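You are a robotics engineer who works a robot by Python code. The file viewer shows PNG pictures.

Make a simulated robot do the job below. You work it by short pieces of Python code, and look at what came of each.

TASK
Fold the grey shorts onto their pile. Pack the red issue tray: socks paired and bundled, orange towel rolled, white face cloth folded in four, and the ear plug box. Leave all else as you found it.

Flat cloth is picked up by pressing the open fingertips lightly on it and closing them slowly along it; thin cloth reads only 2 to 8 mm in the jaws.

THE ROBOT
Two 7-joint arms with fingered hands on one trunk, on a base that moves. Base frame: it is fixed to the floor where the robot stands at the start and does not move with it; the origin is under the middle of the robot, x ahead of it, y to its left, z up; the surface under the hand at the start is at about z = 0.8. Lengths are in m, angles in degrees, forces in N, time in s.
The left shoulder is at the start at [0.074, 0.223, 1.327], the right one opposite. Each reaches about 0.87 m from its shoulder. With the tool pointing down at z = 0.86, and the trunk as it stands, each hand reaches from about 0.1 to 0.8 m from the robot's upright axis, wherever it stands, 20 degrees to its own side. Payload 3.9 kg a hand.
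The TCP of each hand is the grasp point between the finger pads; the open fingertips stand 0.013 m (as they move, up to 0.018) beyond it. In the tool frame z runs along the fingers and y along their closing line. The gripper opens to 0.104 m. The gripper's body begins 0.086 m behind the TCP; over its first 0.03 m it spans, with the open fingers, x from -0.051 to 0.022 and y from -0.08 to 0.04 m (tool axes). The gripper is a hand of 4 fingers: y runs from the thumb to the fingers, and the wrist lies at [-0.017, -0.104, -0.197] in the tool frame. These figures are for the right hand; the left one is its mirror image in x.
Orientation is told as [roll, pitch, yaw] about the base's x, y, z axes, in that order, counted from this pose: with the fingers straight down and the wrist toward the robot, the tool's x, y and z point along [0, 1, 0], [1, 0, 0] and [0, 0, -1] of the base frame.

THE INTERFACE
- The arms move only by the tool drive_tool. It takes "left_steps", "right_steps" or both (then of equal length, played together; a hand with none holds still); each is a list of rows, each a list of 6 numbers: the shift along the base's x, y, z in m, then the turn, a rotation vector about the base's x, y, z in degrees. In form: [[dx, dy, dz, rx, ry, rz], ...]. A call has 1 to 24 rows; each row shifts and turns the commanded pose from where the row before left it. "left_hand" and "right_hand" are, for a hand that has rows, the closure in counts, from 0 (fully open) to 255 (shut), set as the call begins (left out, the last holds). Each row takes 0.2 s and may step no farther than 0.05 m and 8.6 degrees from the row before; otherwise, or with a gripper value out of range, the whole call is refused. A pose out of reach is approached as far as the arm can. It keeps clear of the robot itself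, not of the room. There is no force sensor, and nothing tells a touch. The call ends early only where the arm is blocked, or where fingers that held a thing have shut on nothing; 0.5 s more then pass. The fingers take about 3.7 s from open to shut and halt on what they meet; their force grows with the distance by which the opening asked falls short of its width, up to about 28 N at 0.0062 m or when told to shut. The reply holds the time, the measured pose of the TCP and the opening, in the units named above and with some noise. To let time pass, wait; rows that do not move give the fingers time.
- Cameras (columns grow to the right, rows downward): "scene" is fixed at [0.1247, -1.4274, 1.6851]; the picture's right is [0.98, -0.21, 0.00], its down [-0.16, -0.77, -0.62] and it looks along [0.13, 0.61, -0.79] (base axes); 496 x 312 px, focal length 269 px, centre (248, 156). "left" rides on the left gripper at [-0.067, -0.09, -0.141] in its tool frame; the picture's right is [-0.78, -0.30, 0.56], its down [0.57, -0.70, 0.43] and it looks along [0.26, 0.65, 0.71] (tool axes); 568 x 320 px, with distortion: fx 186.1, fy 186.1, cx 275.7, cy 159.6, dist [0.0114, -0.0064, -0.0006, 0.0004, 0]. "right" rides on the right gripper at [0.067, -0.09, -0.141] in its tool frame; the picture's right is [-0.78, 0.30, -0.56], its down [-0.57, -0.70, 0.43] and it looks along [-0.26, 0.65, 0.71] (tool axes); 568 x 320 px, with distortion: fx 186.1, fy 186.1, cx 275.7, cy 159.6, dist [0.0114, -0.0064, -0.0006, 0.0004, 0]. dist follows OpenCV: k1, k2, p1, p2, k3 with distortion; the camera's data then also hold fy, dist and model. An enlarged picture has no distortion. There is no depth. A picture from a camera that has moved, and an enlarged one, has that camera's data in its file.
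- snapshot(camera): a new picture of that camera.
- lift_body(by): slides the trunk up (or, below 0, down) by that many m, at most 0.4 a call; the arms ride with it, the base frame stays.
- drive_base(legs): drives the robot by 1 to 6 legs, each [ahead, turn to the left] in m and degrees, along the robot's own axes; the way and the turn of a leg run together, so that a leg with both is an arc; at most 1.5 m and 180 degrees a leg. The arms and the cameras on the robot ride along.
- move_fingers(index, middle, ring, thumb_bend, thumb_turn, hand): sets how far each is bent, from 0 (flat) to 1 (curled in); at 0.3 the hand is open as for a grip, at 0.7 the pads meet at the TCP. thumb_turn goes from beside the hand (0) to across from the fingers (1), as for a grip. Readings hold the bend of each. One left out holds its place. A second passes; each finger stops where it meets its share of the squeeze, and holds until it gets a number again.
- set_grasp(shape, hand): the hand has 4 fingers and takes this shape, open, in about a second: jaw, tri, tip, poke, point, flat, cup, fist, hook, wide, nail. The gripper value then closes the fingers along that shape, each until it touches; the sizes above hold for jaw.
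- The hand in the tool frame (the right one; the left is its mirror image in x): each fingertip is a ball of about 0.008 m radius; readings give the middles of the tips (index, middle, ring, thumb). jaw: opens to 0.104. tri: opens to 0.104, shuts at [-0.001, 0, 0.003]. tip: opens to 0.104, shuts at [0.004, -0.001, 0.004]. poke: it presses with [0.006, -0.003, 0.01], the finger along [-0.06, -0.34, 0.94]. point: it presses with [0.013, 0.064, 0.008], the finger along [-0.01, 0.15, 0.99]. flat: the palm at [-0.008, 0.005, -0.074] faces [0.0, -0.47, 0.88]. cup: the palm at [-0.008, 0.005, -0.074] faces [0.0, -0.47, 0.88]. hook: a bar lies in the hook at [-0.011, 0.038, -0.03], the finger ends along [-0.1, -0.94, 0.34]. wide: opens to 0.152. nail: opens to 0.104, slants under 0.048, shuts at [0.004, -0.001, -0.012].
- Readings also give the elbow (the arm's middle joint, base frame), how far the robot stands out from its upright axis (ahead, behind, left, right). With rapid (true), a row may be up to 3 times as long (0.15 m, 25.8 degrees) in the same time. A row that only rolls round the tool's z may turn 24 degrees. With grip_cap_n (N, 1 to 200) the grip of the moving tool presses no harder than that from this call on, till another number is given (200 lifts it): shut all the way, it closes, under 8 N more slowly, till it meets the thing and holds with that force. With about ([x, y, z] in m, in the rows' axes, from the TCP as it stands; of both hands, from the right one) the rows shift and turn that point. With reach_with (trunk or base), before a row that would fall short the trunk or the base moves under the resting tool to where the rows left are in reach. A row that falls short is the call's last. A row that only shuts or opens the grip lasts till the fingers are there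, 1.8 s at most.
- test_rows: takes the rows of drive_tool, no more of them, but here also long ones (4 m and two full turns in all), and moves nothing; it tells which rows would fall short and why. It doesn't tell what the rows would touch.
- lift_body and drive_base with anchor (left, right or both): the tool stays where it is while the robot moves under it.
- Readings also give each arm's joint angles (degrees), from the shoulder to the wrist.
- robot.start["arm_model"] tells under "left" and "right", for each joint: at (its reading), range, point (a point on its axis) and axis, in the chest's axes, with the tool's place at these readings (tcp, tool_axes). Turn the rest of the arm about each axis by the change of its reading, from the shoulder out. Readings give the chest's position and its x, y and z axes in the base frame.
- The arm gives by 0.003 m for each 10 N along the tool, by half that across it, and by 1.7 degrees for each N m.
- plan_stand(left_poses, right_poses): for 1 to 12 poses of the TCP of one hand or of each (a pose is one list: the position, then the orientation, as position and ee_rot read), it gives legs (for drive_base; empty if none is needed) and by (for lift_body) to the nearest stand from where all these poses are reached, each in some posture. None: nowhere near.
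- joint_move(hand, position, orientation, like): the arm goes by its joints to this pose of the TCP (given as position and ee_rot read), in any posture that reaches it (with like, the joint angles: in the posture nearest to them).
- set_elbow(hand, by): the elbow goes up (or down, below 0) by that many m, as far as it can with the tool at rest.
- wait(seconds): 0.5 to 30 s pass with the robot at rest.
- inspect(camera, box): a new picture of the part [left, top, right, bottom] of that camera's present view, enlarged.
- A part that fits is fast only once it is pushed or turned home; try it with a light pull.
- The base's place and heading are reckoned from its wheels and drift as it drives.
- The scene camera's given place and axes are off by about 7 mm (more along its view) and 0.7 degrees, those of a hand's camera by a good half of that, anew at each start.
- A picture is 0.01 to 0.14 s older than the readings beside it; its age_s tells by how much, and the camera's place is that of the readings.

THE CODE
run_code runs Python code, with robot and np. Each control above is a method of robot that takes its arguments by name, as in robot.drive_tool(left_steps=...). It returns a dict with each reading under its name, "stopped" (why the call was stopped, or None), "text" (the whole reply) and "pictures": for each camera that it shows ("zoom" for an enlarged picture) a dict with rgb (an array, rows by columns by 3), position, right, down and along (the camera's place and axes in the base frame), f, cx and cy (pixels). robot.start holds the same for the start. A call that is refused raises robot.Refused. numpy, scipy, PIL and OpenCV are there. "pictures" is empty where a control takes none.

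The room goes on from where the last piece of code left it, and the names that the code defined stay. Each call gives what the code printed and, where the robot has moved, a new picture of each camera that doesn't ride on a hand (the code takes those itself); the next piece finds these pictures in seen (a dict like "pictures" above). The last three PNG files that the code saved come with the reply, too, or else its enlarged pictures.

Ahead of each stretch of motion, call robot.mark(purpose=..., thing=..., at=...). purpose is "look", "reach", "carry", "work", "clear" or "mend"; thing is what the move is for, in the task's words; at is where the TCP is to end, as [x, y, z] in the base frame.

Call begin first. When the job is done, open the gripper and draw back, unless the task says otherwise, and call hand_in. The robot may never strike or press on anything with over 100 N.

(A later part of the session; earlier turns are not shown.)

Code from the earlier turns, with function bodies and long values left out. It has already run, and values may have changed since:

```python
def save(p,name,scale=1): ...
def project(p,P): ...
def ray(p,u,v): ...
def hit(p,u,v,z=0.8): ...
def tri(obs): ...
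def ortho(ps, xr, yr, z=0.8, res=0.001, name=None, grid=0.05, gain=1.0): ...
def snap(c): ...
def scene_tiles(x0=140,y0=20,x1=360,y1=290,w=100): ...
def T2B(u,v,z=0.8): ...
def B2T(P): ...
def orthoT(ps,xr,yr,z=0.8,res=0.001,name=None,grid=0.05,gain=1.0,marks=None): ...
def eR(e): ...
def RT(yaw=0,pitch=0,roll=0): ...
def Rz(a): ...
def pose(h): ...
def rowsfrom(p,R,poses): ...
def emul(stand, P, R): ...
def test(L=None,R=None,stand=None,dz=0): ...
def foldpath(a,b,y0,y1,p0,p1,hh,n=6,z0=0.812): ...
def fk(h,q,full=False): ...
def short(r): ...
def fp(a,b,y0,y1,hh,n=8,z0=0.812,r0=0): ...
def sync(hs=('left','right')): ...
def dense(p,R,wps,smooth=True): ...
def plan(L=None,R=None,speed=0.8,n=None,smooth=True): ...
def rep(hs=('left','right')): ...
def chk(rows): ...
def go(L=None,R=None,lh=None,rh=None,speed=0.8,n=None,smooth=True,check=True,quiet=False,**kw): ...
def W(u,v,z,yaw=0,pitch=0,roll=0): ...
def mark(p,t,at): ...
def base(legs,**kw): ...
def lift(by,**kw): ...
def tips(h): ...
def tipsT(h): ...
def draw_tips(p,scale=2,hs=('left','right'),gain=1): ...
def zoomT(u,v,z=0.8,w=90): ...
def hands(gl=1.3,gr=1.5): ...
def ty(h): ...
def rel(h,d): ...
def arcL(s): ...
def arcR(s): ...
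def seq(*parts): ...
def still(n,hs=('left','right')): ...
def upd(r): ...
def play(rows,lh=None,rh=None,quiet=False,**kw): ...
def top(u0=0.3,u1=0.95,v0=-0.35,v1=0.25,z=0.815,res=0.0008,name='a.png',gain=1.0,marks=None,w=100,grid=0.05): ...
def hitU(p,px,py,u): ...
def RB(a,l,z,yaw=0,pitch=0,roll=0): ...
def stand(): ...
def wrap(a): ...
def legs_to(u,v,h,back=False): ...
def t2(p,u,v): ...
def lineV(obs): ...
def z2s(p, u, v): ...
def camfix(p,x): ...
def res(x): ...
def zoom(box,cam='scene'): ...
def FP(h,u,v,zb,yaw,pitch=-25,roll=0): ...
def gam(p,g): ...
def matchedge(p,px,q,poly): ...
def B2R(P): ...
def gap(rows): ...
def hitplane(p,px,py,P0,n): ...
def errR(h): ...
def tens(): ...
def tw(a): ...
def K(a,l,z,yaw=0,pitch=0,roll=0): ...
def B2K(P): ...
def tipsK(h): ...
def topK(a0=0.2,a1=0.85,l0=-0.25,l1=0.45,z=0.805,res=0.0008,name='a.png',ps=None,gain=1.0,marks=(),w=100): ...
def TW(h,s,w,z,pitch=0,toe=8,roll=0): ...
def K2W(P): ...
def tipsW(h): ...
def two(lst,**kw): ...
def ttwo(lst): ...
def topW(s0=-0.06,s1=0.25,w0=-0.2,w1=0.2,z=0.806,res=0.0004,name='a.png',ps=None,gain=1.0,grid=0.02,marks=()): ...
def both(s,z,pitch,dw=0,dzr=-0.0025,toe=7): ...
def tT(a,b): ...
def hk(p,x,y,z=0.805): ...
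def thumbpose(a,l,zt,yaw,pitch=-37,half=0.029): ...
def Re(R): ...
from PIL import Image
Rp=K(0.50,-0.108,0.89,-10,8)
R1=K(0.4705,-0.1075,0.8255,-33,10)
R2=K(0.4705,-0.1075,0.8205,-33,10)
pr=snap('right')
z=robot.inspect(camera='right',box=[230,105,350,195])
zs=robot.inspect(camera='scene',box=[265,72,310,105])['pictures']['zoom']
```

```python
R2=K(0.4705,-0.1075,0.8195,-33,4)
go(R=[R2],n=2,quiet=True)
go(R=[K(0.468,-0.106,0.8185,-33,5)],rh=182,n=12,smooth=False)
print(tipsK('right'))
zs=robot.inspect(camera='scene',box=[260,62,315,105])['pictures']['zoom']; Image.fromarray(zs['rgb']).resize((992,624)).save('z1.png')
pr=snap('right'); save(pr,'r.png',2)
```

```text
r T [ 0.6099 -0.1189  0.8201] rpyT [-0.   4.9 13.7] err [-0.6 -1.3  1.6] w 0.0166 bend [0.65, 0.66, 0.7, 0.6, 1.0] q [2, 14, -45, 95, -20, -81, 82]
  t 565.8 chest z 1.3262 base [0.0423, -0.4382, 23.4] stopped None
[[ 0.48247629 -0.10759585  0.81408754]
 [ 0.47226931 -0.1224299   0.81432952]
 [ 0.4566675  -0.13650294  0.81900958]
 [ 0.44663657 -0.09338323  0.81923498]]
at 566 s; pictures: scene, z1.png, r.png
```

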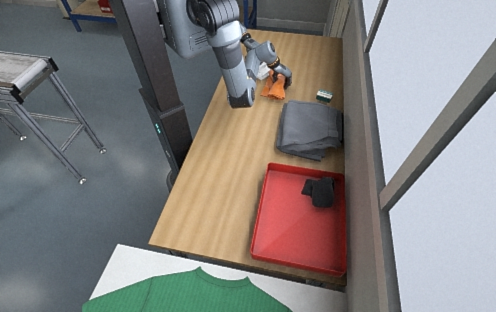

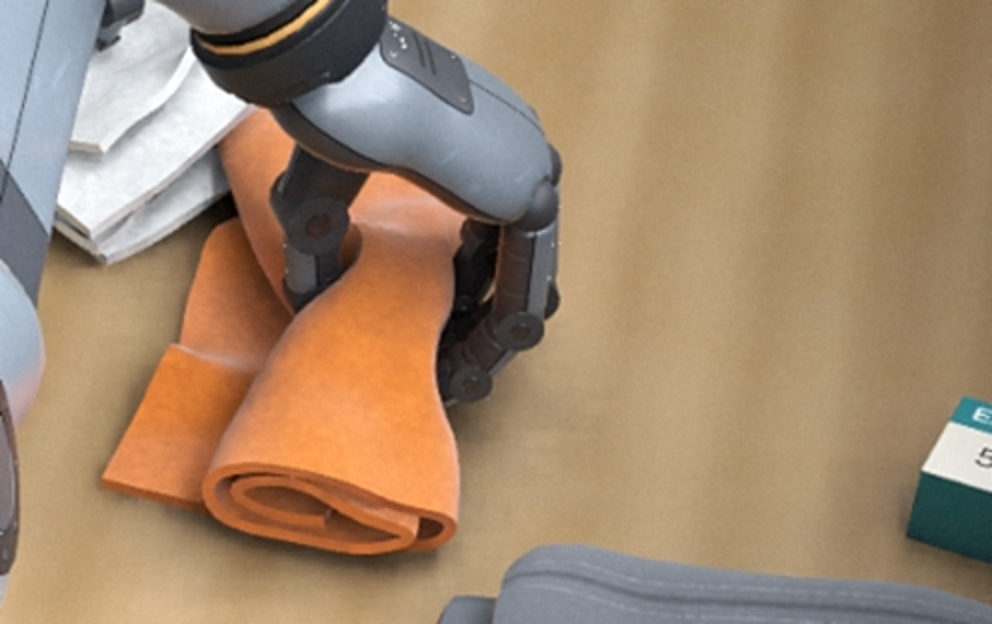

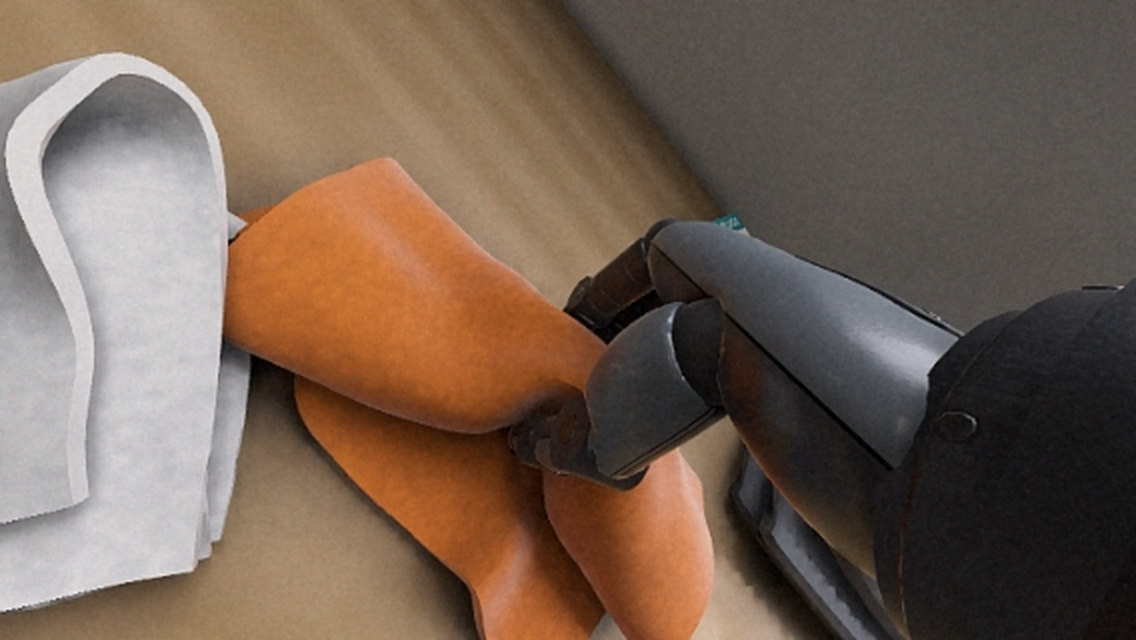

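```python
L1=K(0.4913,0.106,0.827,-87,-30); L2=K(0.4913,0.106,0.885,-87,-30)
R1=K(0.505,-0.113,0.830,-15,-18); R2=K(0.522,-0.110,0.89,-3,-27)
mark('carry','orange towel roll and white face cloth',R2)
go(L=[L1,L2],R=[R1,R2],n=12)
zs=robot.inspect(camera='scene',box=[245,45,320,105])['pictures']['zoom']; Image.fromarray(zs['rgb']).resize((992,624)).save('z1.png')
pr=snap('right'); save(pr,'r.png',2); save(snap('left'),'l.png',2)
```

```text
l T [0.4684 0.0415 0.8856] rpyT [  0.2 -29.7 -40.5] err [-3.8 -3.4  0.6] w 0.0044 bend [0.68, 0.69, 0.71, 0.64, 1.0] q [36, 56, -77, 76, -16, 48, 55]
r T [ 0.6497 -0.0831  0.8903] rpyT [  0.2 -27.2  43.9] err [-0.8 -2.1  0.3] w 0.0103 bend [0.67, 0.68, 0.71, 0.61, 1.0] q [3, 34, -53, 101, -46, -52, 89]
  t 568.8 chest z 1.3256 base [0.0423, -0.4382, 23.4] stopped None
at 569 s; pictures: scene, z1.png, r.png, l.png
```

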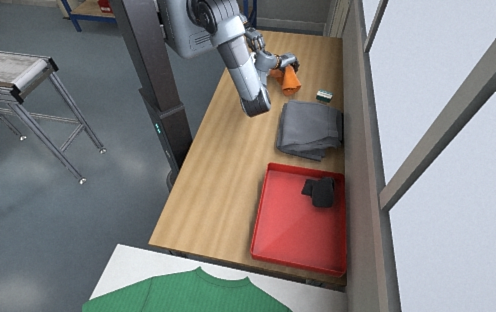

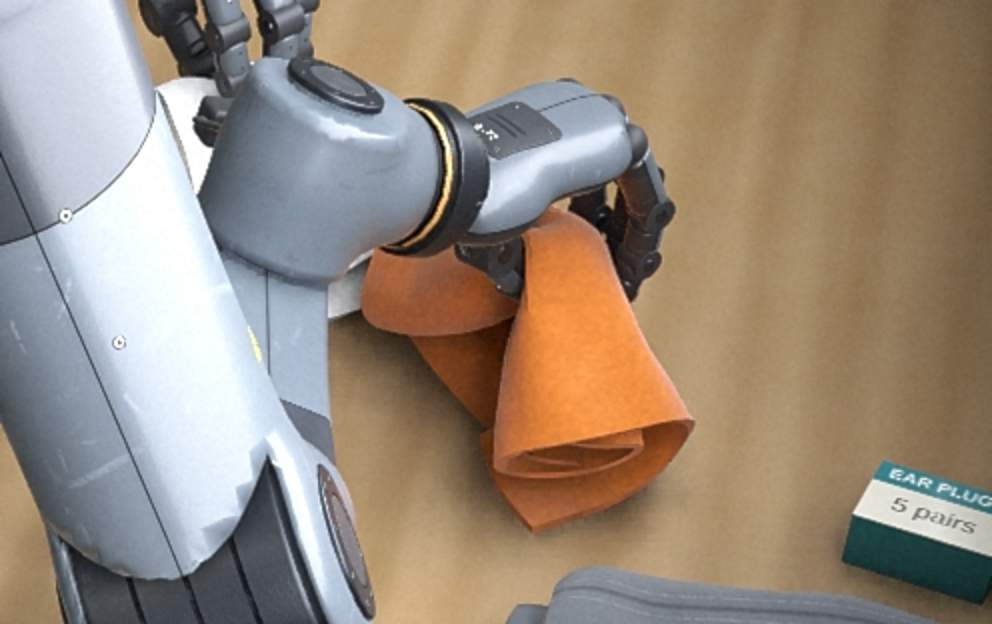

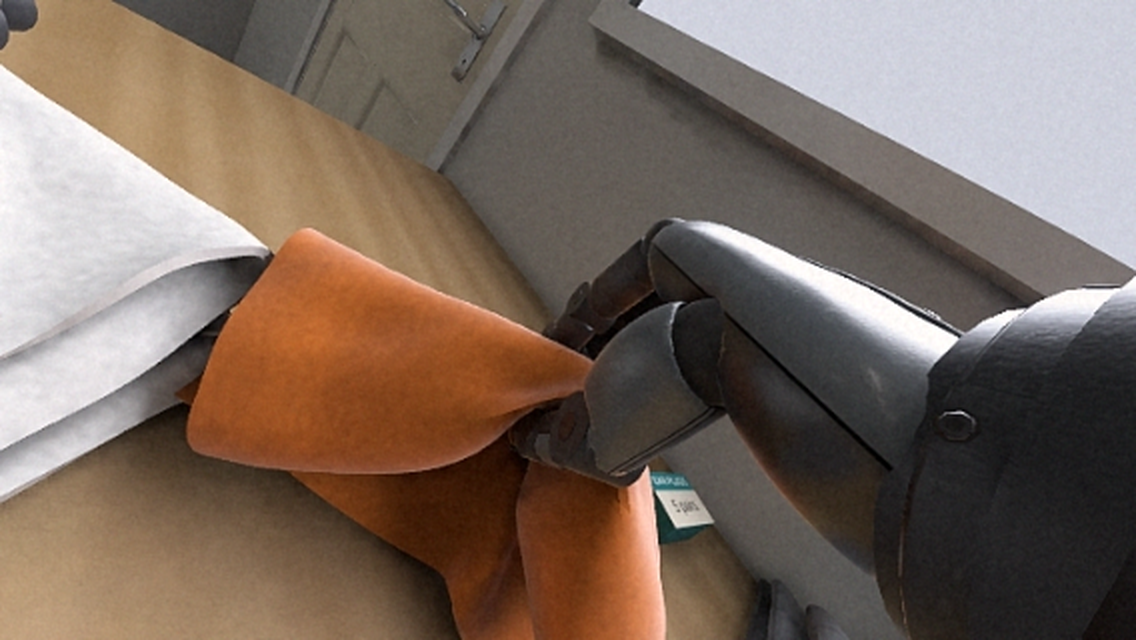

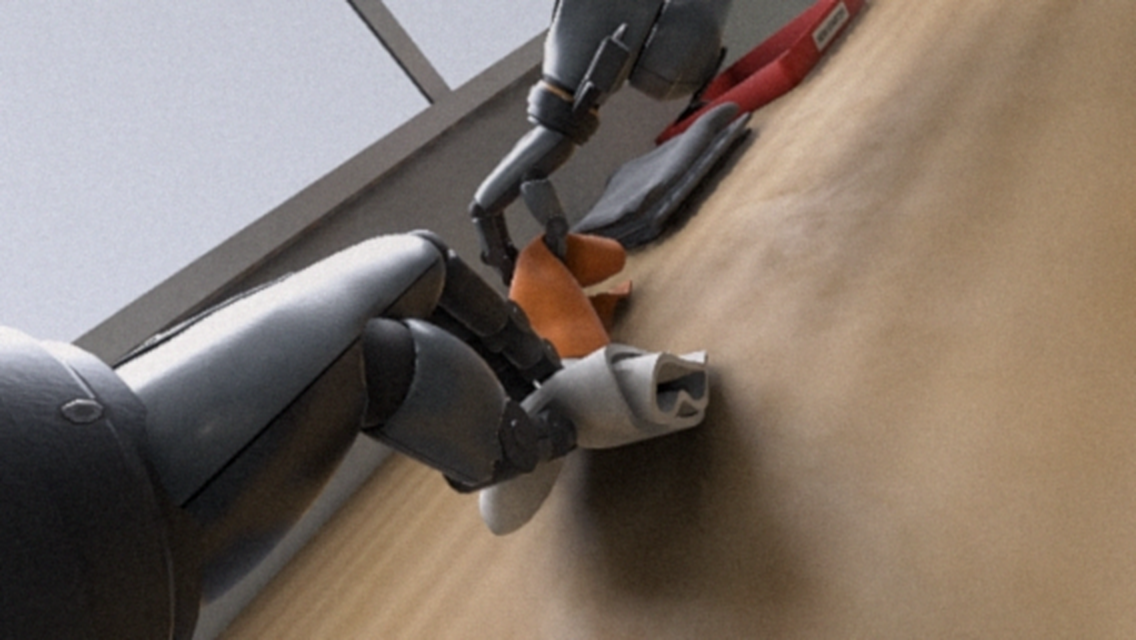

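```python
L2=K(0.4913,0.112,0.975,-87,-28)
R2=K(0.522,-0.114,0.985,-3,-27)
go(L=[L2],R=[R2],n=7)
zs=robot.inspect(camera='scene',box=[240,25,330,100])['pictures']['zoom']; Image.fromarray(zs['rgb']).resize((992,624)).save('z1.png')
pr=snap('right'); save(pr,'r.png',2); save(snap('left'),'l.png',2)
```

```text
l T [0.465  0.0462 0.9766] rpyT [  0.6 -27.9 -40.6] err [-2.8 -2.7  1.6] w 0.0042 bend [0.68, 0.69, 0.71, 0.64, 1.0] q [41, 68, -76, 92, -19, 44, 65]
r T [ 0.652  -0.085   0.9859] rpyT [  0.4 -27.2  43.7] err [-1.3 -1.3  0.9] w 0.0103 bend [0.67, 0.69, 0.71, 0.6, 1.0] q [5, 38, -50, 118, -34, -63, 76]
  t 570.9 chest z 1.3257 base [0.0423, -0.4382, 23.4] stopped None
at 572 s; pictures: scene, z1.png, r.png, l.png
```

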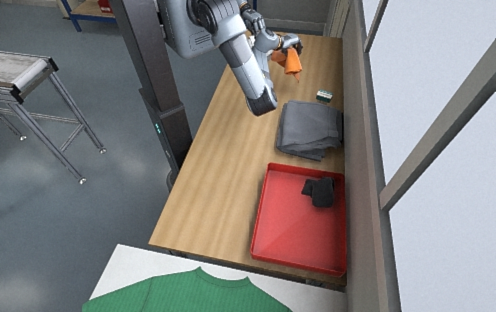

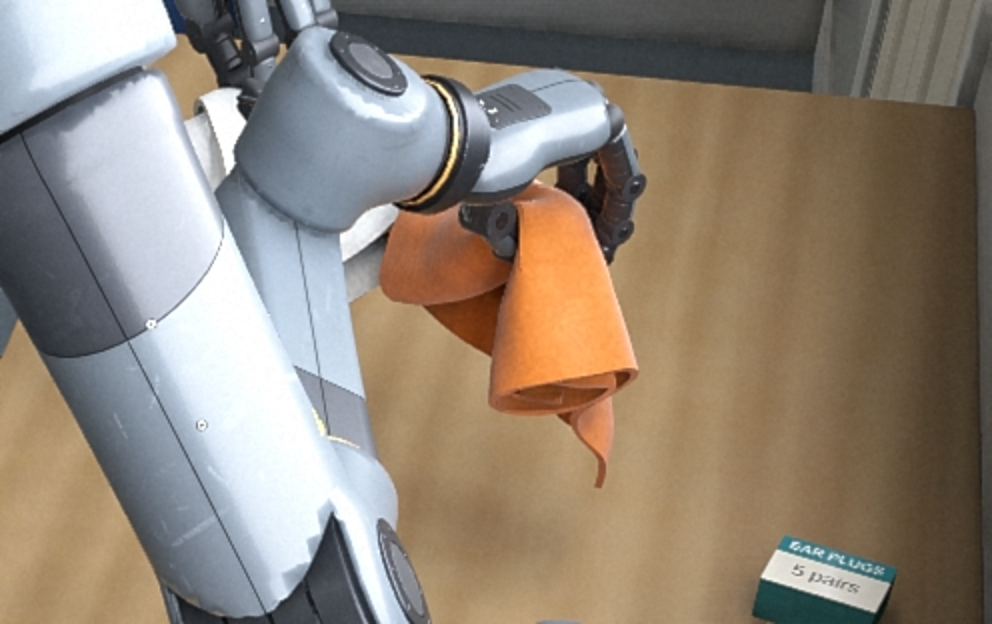

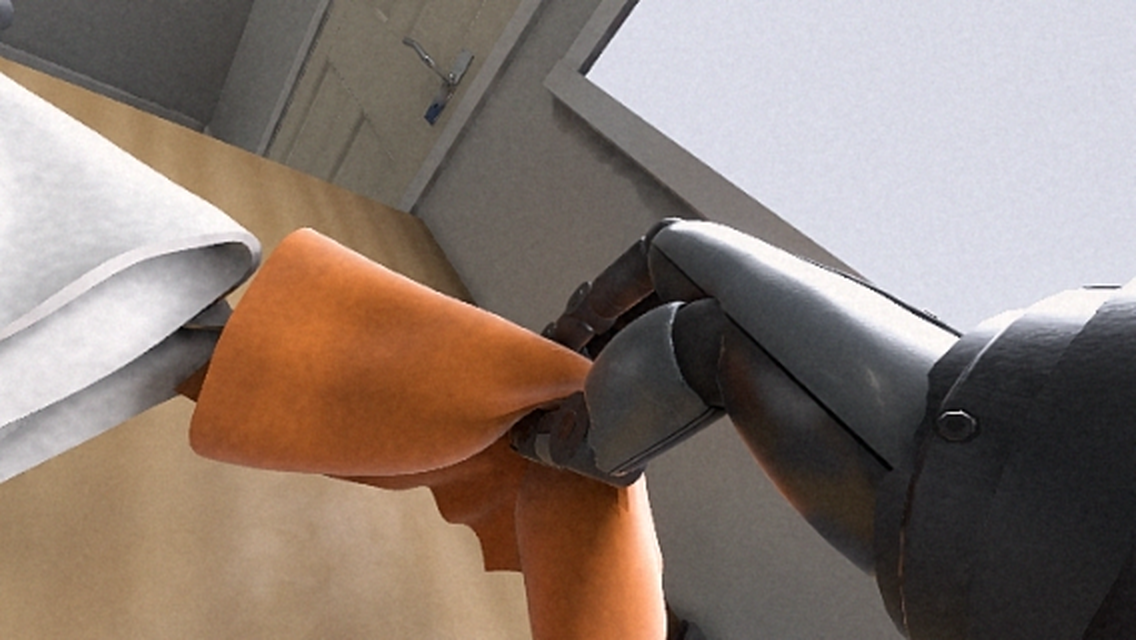

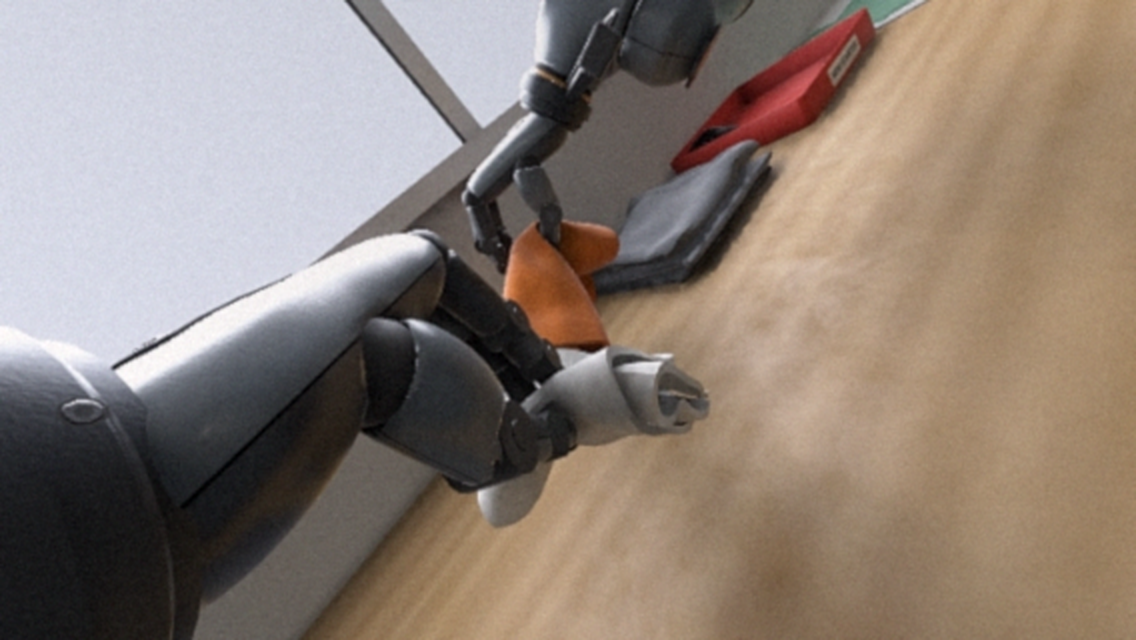

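```python
pl=snap('left')
zr=robot.inspect(camera='right',box=[200,200,360,320])['pictures']['zoom']; Image.fromarray(zr['rgb']).resize((1136,640)).save('z2.png')
zl=robot.inspect(camera='left',box=[230,95,380,275])['pictures']['zoom']; Image.fromarray(zl['rgb']).resize((1136,640)).save('z1.png')
P,res=tri([t2(zs,598,487),t2(pr,485,570)]); print(B2K(P),res)
P,res=tri([t2(zs,637,370),t2(pr,662,600)]); print(B2K(P),res)
print(stand())
for hd in (-30,-36,-42):
    st=(0.212,-0.385,hd)
    try:
        print(hd,short(test(L=[W(0.60,-0.67,1.03,-87,-25),W(0.65,-0.67,0.94,-87,-20),W(0.70,-0.685,0.86,-87,-10),W(0.70,-0.685,0.83,-87,10)],R=[W(0.63,-0.885,1.04,-3,-27),W(0.66,-0.885,0.94,-3,-27),W(0.75,-0.885,0.835,-3,-30),W(0.73,-0.885,0.83,-3,5)],stand=st)))
    except Exception as e: print(e)
```

```text
[ 0.52661023 -0.1715004   0.84996221] [0.00629430991209508, 0.006294309912095263]
[ 0.48775106 -0.21348393  0.95862606] [0.016509645591111316, 0.016509645591111385]
(np.float64(0.2121783211539038), np.float64(-0.3857316295461274), np.float64(46.7))
-30 
-36 
-42 r:4 joint 3 at its end (1 is at the shoulder) 0.007 13.0
at 574 s; pictures: scene, z2.png, z1.png
```

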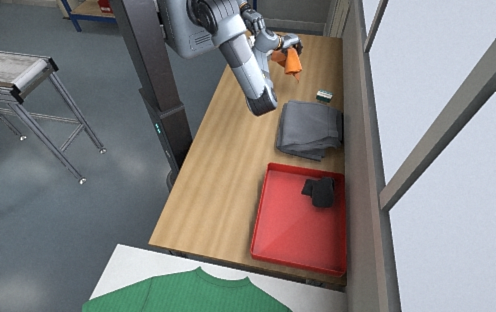

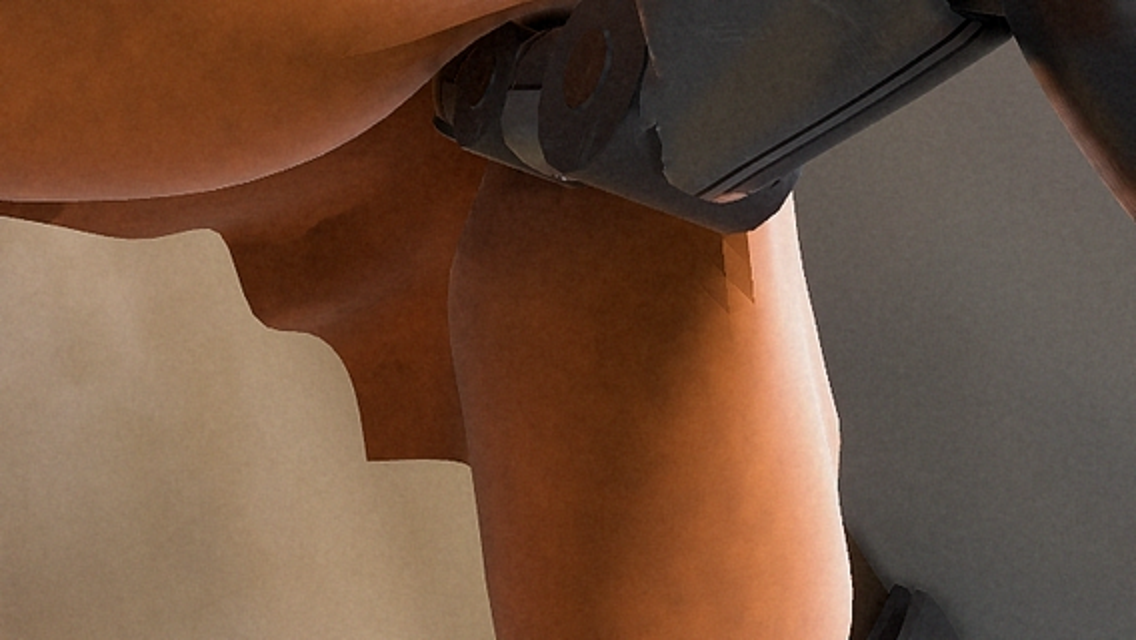

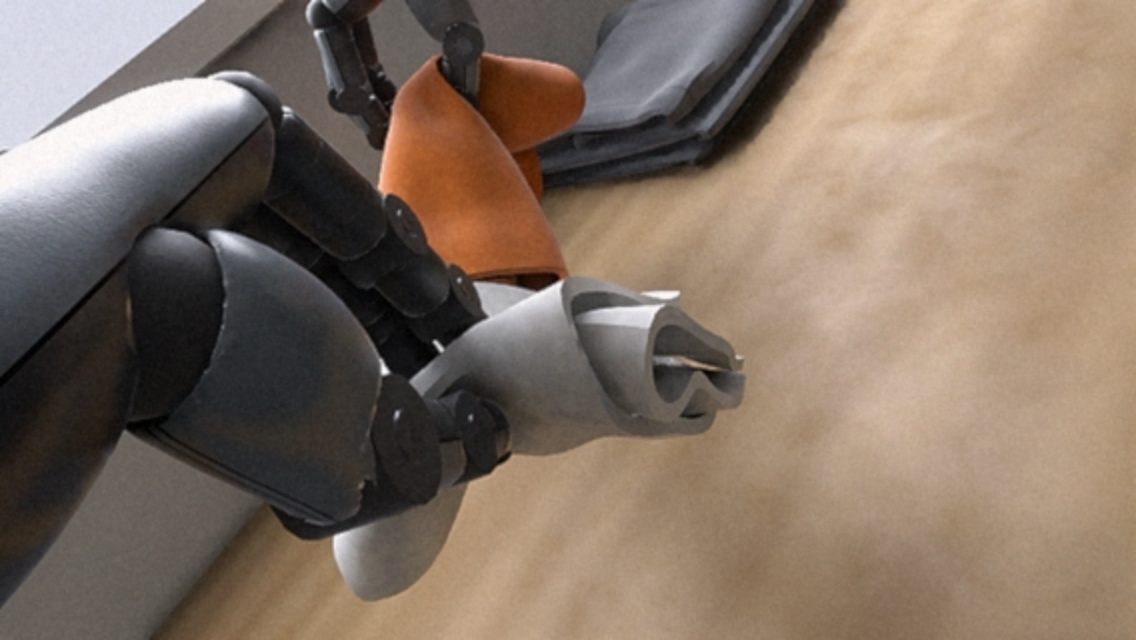

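```python
mark('carry','orange towel roll and white face cloth',W(0.67,-0.89,1.04,-3,-27))
go(L=[K(0.4913,0.112,1.04,-87,-28)],R=[K(0.522,-0.114,1.05,-3,-27)],n=4,quiet=True)
base([[0,-79]])
print(stand())
save(snap('scene'),'s.png',2)
pr=snap('right'); save(pr,'r.png',2); save(snap('left'),'l.png',2)
```

```text
l T [ 0.6752 -0.5726  1.0411] rpyT [   0.2  -27.7 -122.1] err [0. 0. 0.] w 0.004 bend [0.69, 0.69, 0.72, 0.64, 1.0] q [46, 75, -74, 99, -20, 44, 73]
r T [ 0.5723 -0.7767  1.0497] rpyT [  0.1 -27.4 -38.3] err [0. 0. 0.] w 0.0103 bend [0.68, 0.69, 0.71, 0.6, 1.0] q [8, 38, -47, 127, -27, -71, 68]
  t 578.8 chest z 1.3256 base [0.0406, -0.4358, -58.4] stopped None
(np.float64(0.20966765309946947), np.float64(-0.384199785585261), np.float64(-35.099999999999994))
at 579 s; pictures: scene, s.png, r.png, l.png
```

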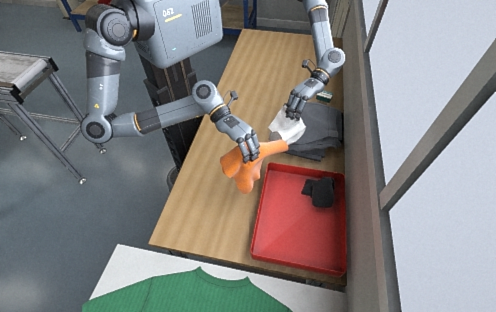

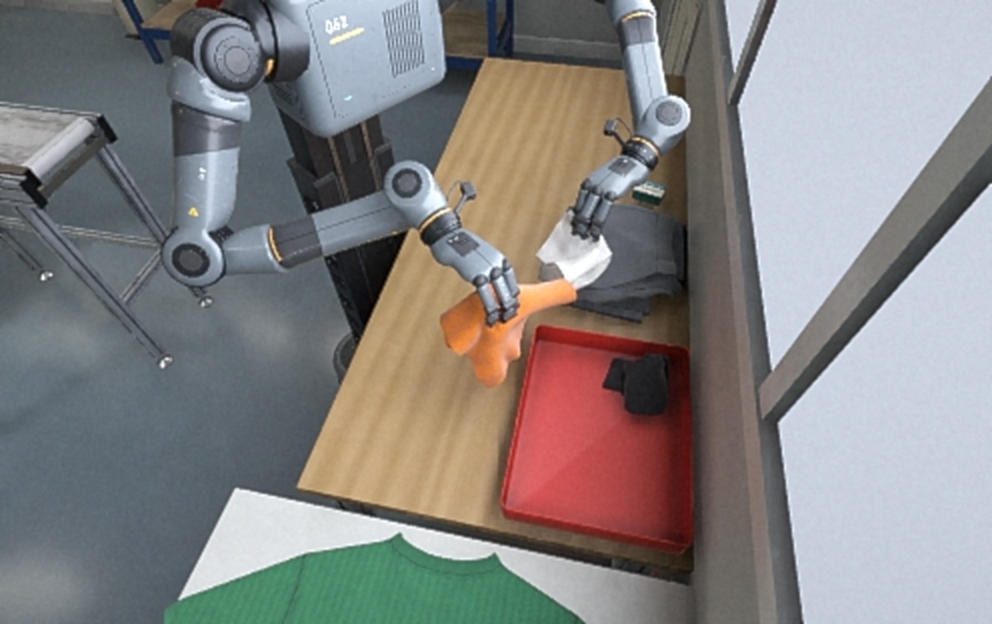

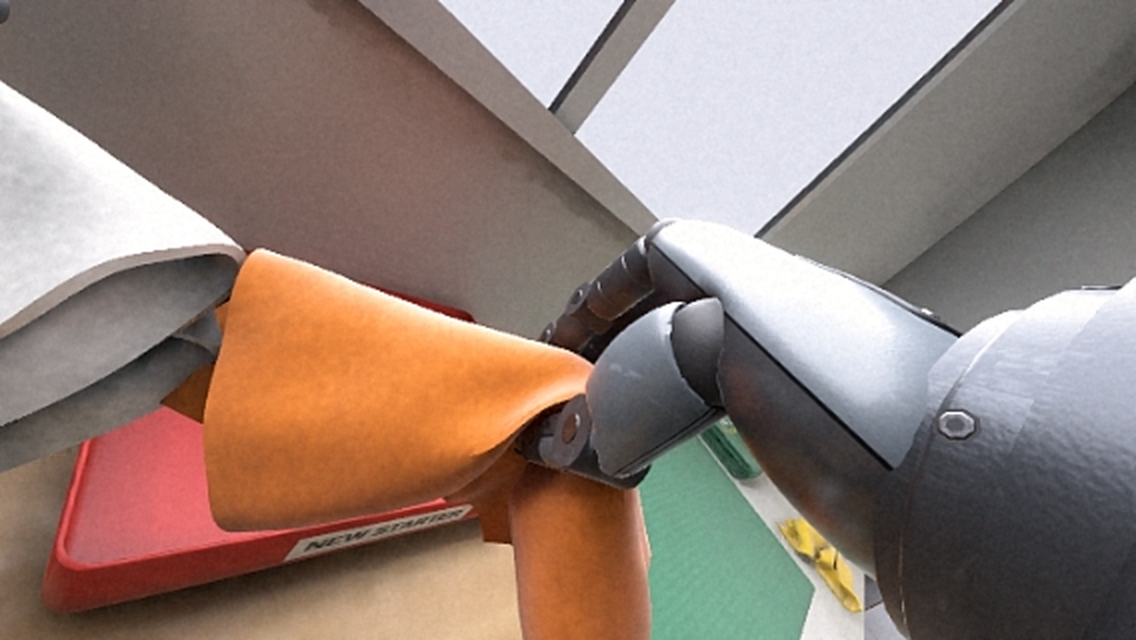

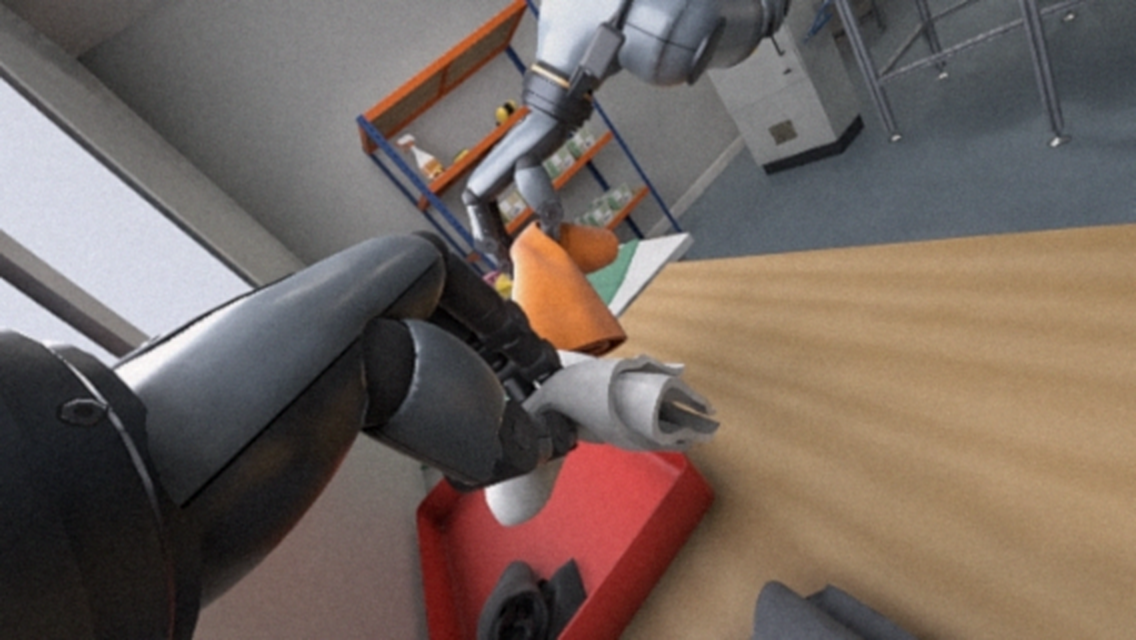

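```python
def Wl(u,v,z,y,p): return W(u,v,z,y,p)
La=W(0.683,-0.635,1.02,-105,-26); Ra=W(0.635,-0.856,1.03,-18,-27)
Lb=W(0.682,-0.697,0.985,-87,-24); Rb=W(0.690,-0.922,0.995,4,-25)
print(np.linalg.norm(La[0]-Ra[0]),np.linalg.norm(Lb[0]-Rb[0]))
mark('carry','orange towel roll and white face cloth',Rb)
go(L=[La,Lb],R=[Ra,Rb],n=12)
zs=robot.inspect(camera='scene',box=[215,120,375,285])['pictures']['zoom']; Image.fromarray(zs['rgb']).resize((992,624)).save('z1.png')
pr=snap('right'); save(pr,'r.png',2); pl=snap('left'); save(pl,'l.png',2)
```

```text
0.2263735850314696 0.22536414976654998
l T [ 0.6818 -0.6967  0.9852] rpyT [  0. -24. -87.] err [-0.2  0.3  0.2] w 0.0023 bend [0.7, 0.7, 0.72, 0.64, 1.0] q [52, 58, -84, 100, -20, -6, 90]
r T [ 0.6896 -0.9215  0.9956] rpyT [ -0.  -24.8   3.9] err [-0.4  0.5  0.6] w 0.0103 bend [0.68, 0.69, 0.71, 0.6, 1.0] q [55, 60, -80, 86, 44, 0, 36]
  t 582.9 chest z 1.3258 base [0.0406, -0.4358, -58.4] stopped None
at 584 s; pictures: scene, z1.png, r.png, l.png
```

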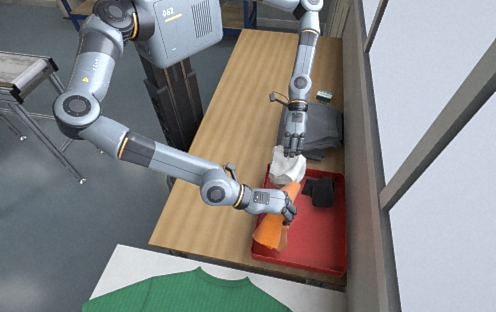

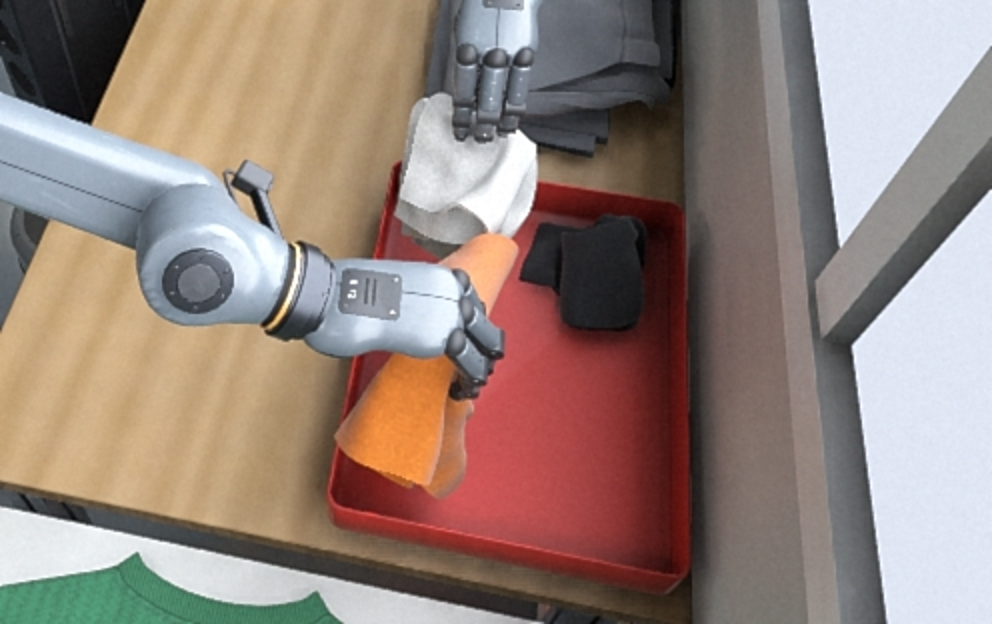

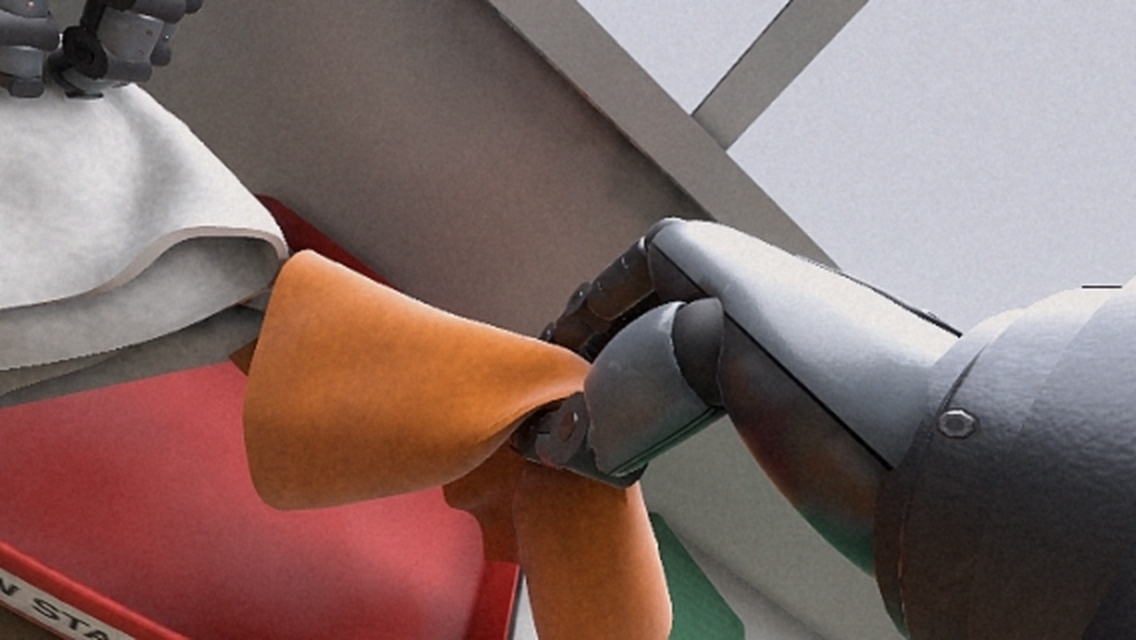

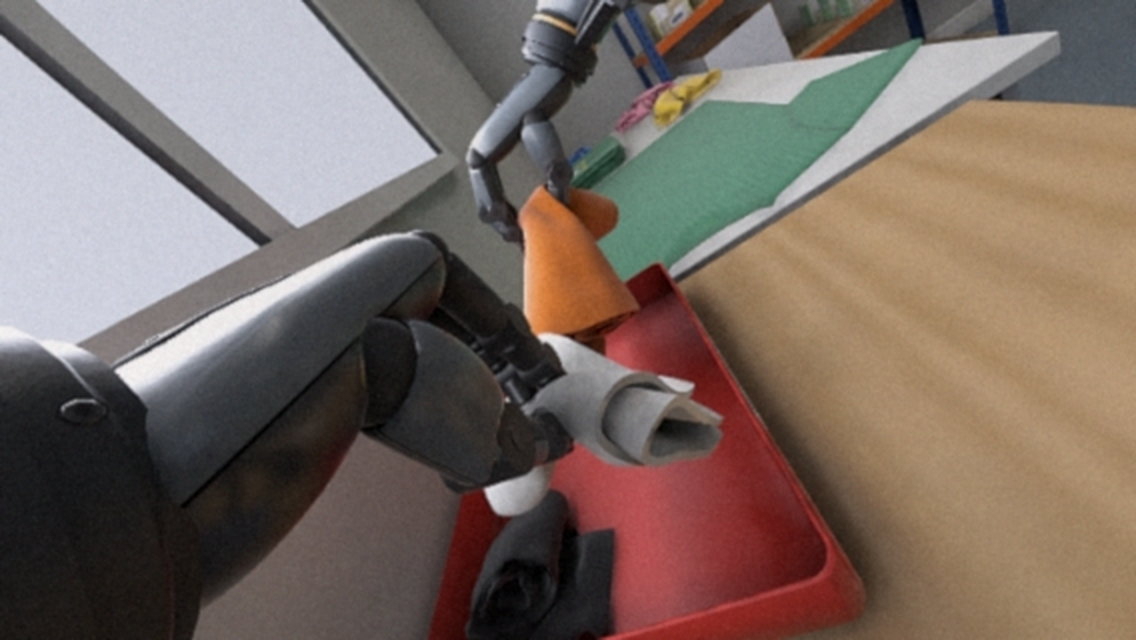

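```python
for nm,obs in [('roll left top',[t2(zs,515,240),t2(pr,300,250)]),('roll left low',[t2(pl,638,308),t2(pr,265,505)]),('roll right near',[t2(zs,335,437),t2(pl,616,215)]),('tail corner',[t2(zs,440,497),t2(pr,485,562)]),('packet corner',[t2(zs,397,212),t2(pl,692,387)]),('packet corner2',[t2(zs,403,230),t2(pl,720,425)])]:
    P,res=tri(obs); print(nm,np.round(B2T(P),3),np.round(res,4))
# tray rim as seen from the hands now
for nm,p_,xy in [('near-right rim L',pl,(660,264)),('near-left rim L',pl,(835,565)),('near-right rim S',zs,(328,497)),('near-left rim S',zs,(400,163)),('far-right S',zs,(683,577))]:
    print(nm,np.round(B2T(hit(p_,xy[0]/2,xy[1]/2,0.86)),3))
print(tipsT('left'),tipsT('right'))
```

```text
roll left top [ 0.754 -0.764  0.934] [0.0033 0.0033]
roll left low [ 0.642 -0.851  0.907] [0.0037 0.0037]
roll right near [ 0.625 -0.972  0.951] [0.0085 0.0085]
tail corner [ 0.711 -0.973  0.851] [0.0128 0.0128]
packet corner [ 0.641 -0.735  0.909] [0.0067 0.0067]
packet corner2 [ 0.645 -0.731  0.874] [0.01 0.01]
near-right rim L [ 0.609 -0.993  0.86 ]
near-left rim L [ 0.621 -0.65   0.86 ]
near-right rim S [ 0.632 -0.986  0.86 ]
near-left rim S [ 0.64  -0.641  0.86 ]
far-right S [ 0.912 -0.993  0.86 ]
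[[ 0.67575453 -0.70375912  0.98270663]
 [ 0.69293943 -0.70493118  0.98494175]
 [ 0.71089864 -0.69603866  0.98556606]
 [ 0.68307251 -0.68289283  0.97578888]] [[ 0.70018936 -0.91223124  0.99503213]
 [ 0.70039408 -0.93146185  0.99551357]
 [ 0.69490617 -0.95108054  0.99523124]
 [ 0.67014866 -0.92209731  0.98362744]]
at 584 s; pictures: none, as the robot has not moved
```

```python
Ls=[W(0.690,-0.715,0.955,-87,-20),W(0.698,-0.742,0.925,-87,-15)]
Rs=[W(0.700,-0.903,0.945,8,-25),W(0.742,-0.893,0.885,10,-25)]
mark('carry','orange towel roll',W(0.745,-0.88,0.832,5,-30))
go(L=Ls,R=Rs,n=8)
zs=robot.inspect(camera='scene',box=[230,135,360,285])['pictures']['zoom']; Image.fromarray(zs['rgb']).resize((992,624)).save('z1.png')
pr=snap('right'); save(pr,'r.png',2); pl=snap('left'); save(pl,'l.png',2)
```

```text
l T [ 0.6982 -0.7415  0.9256] rpyT [  0.1 -14.8 -87.3] err [0.2 0.5 0.6] w 0.0021 bend [0.7, 0.7, 0.72, 0.64, 1.0] q [65, 44, -100, 83, -9, -4, 92]
r T [ 0.7414 -0.8918  0.8852] rpyT [  0.1 -24.9   9.6] err [-0.6  1.2  0.2] w 0.0103 bend [0.68, 0.69, 0.71, 0.6, 1.0] q [59, 36, -98, 53, 46, 18, 38]
  t 585.9 chest z 1.3255 base [0.0406, -0.4358, -58.4] stopped None
at 586 s; pictures: scene, z1.png, r.png, l.png
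```

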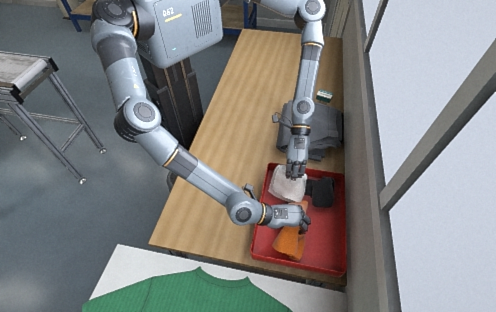

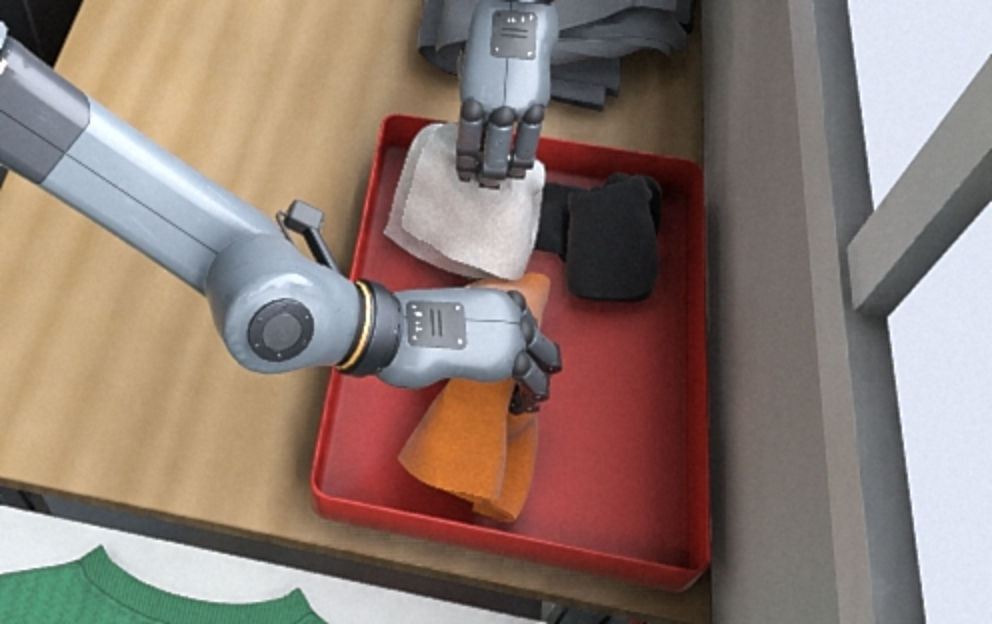

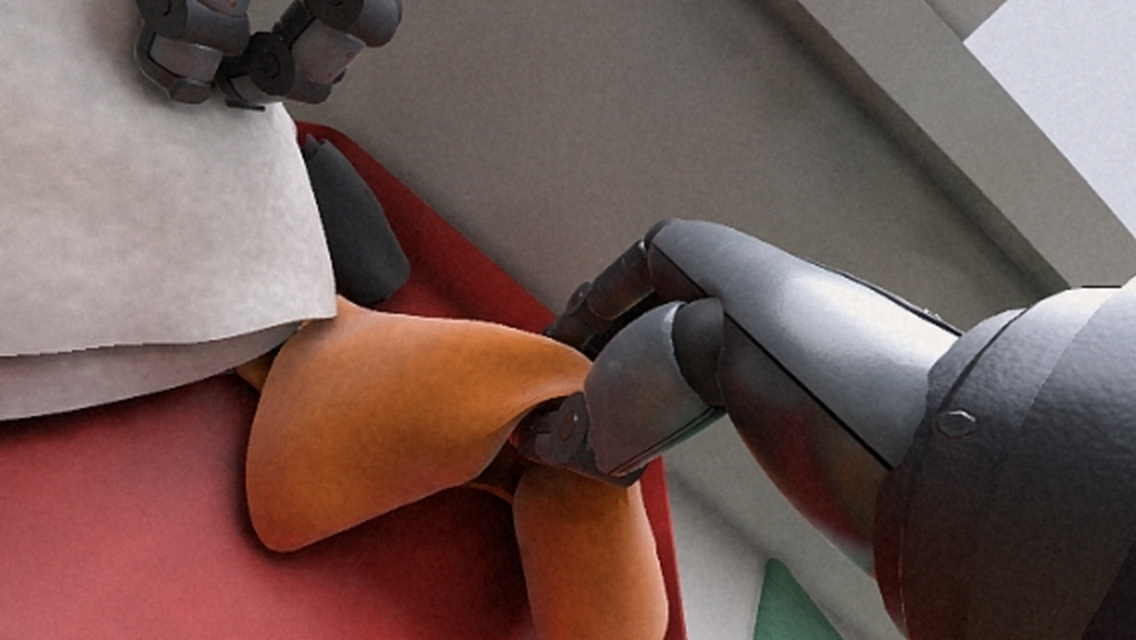

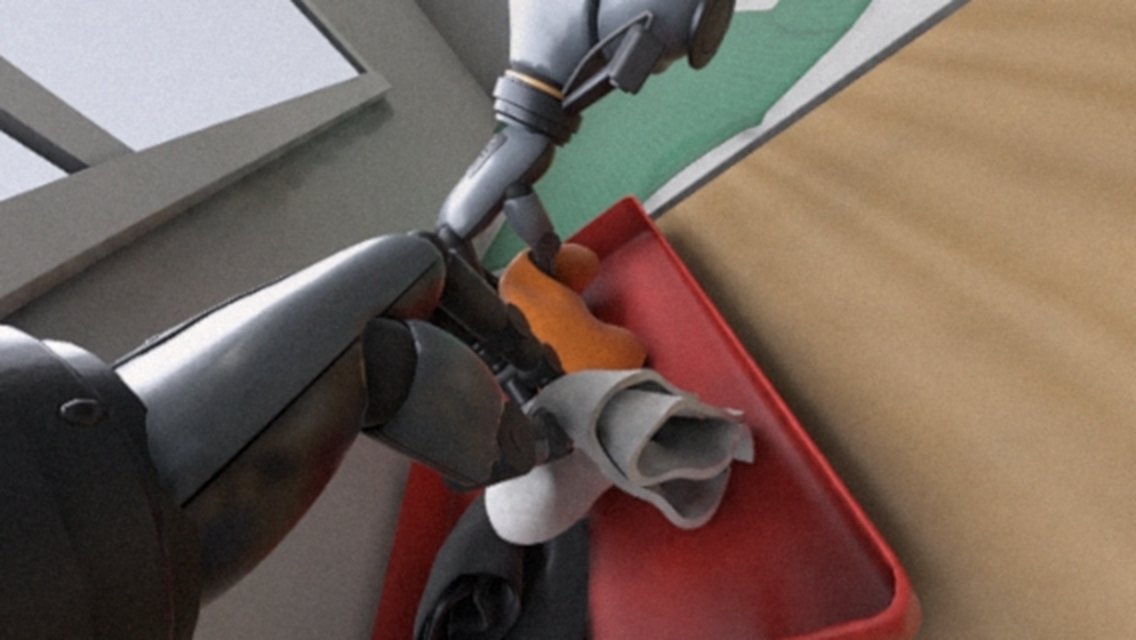

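```python
z1=robot.inspect(camera='scene',box=[262,222,322,270])['pictures']['zoom']; Image.fromarray(z1['rgb']).resize((992,624)).save('z1.png')
z2=robot.inspect(camera='scene',box=[258,160,322,210])['pictures']['zoom']; Image.fromarray(z2['rgb']).resize((992,624)).save('z2.png')
z3=robot.inspect(camera='left',box=[230,165,400,285])['pictures']['zoom']; Image.fromarray(z3['rgb']).resize((1136,640)).save('z3.png')
```

```text
at 586 s; pictures: z1.png, z2.png, z3.png
```

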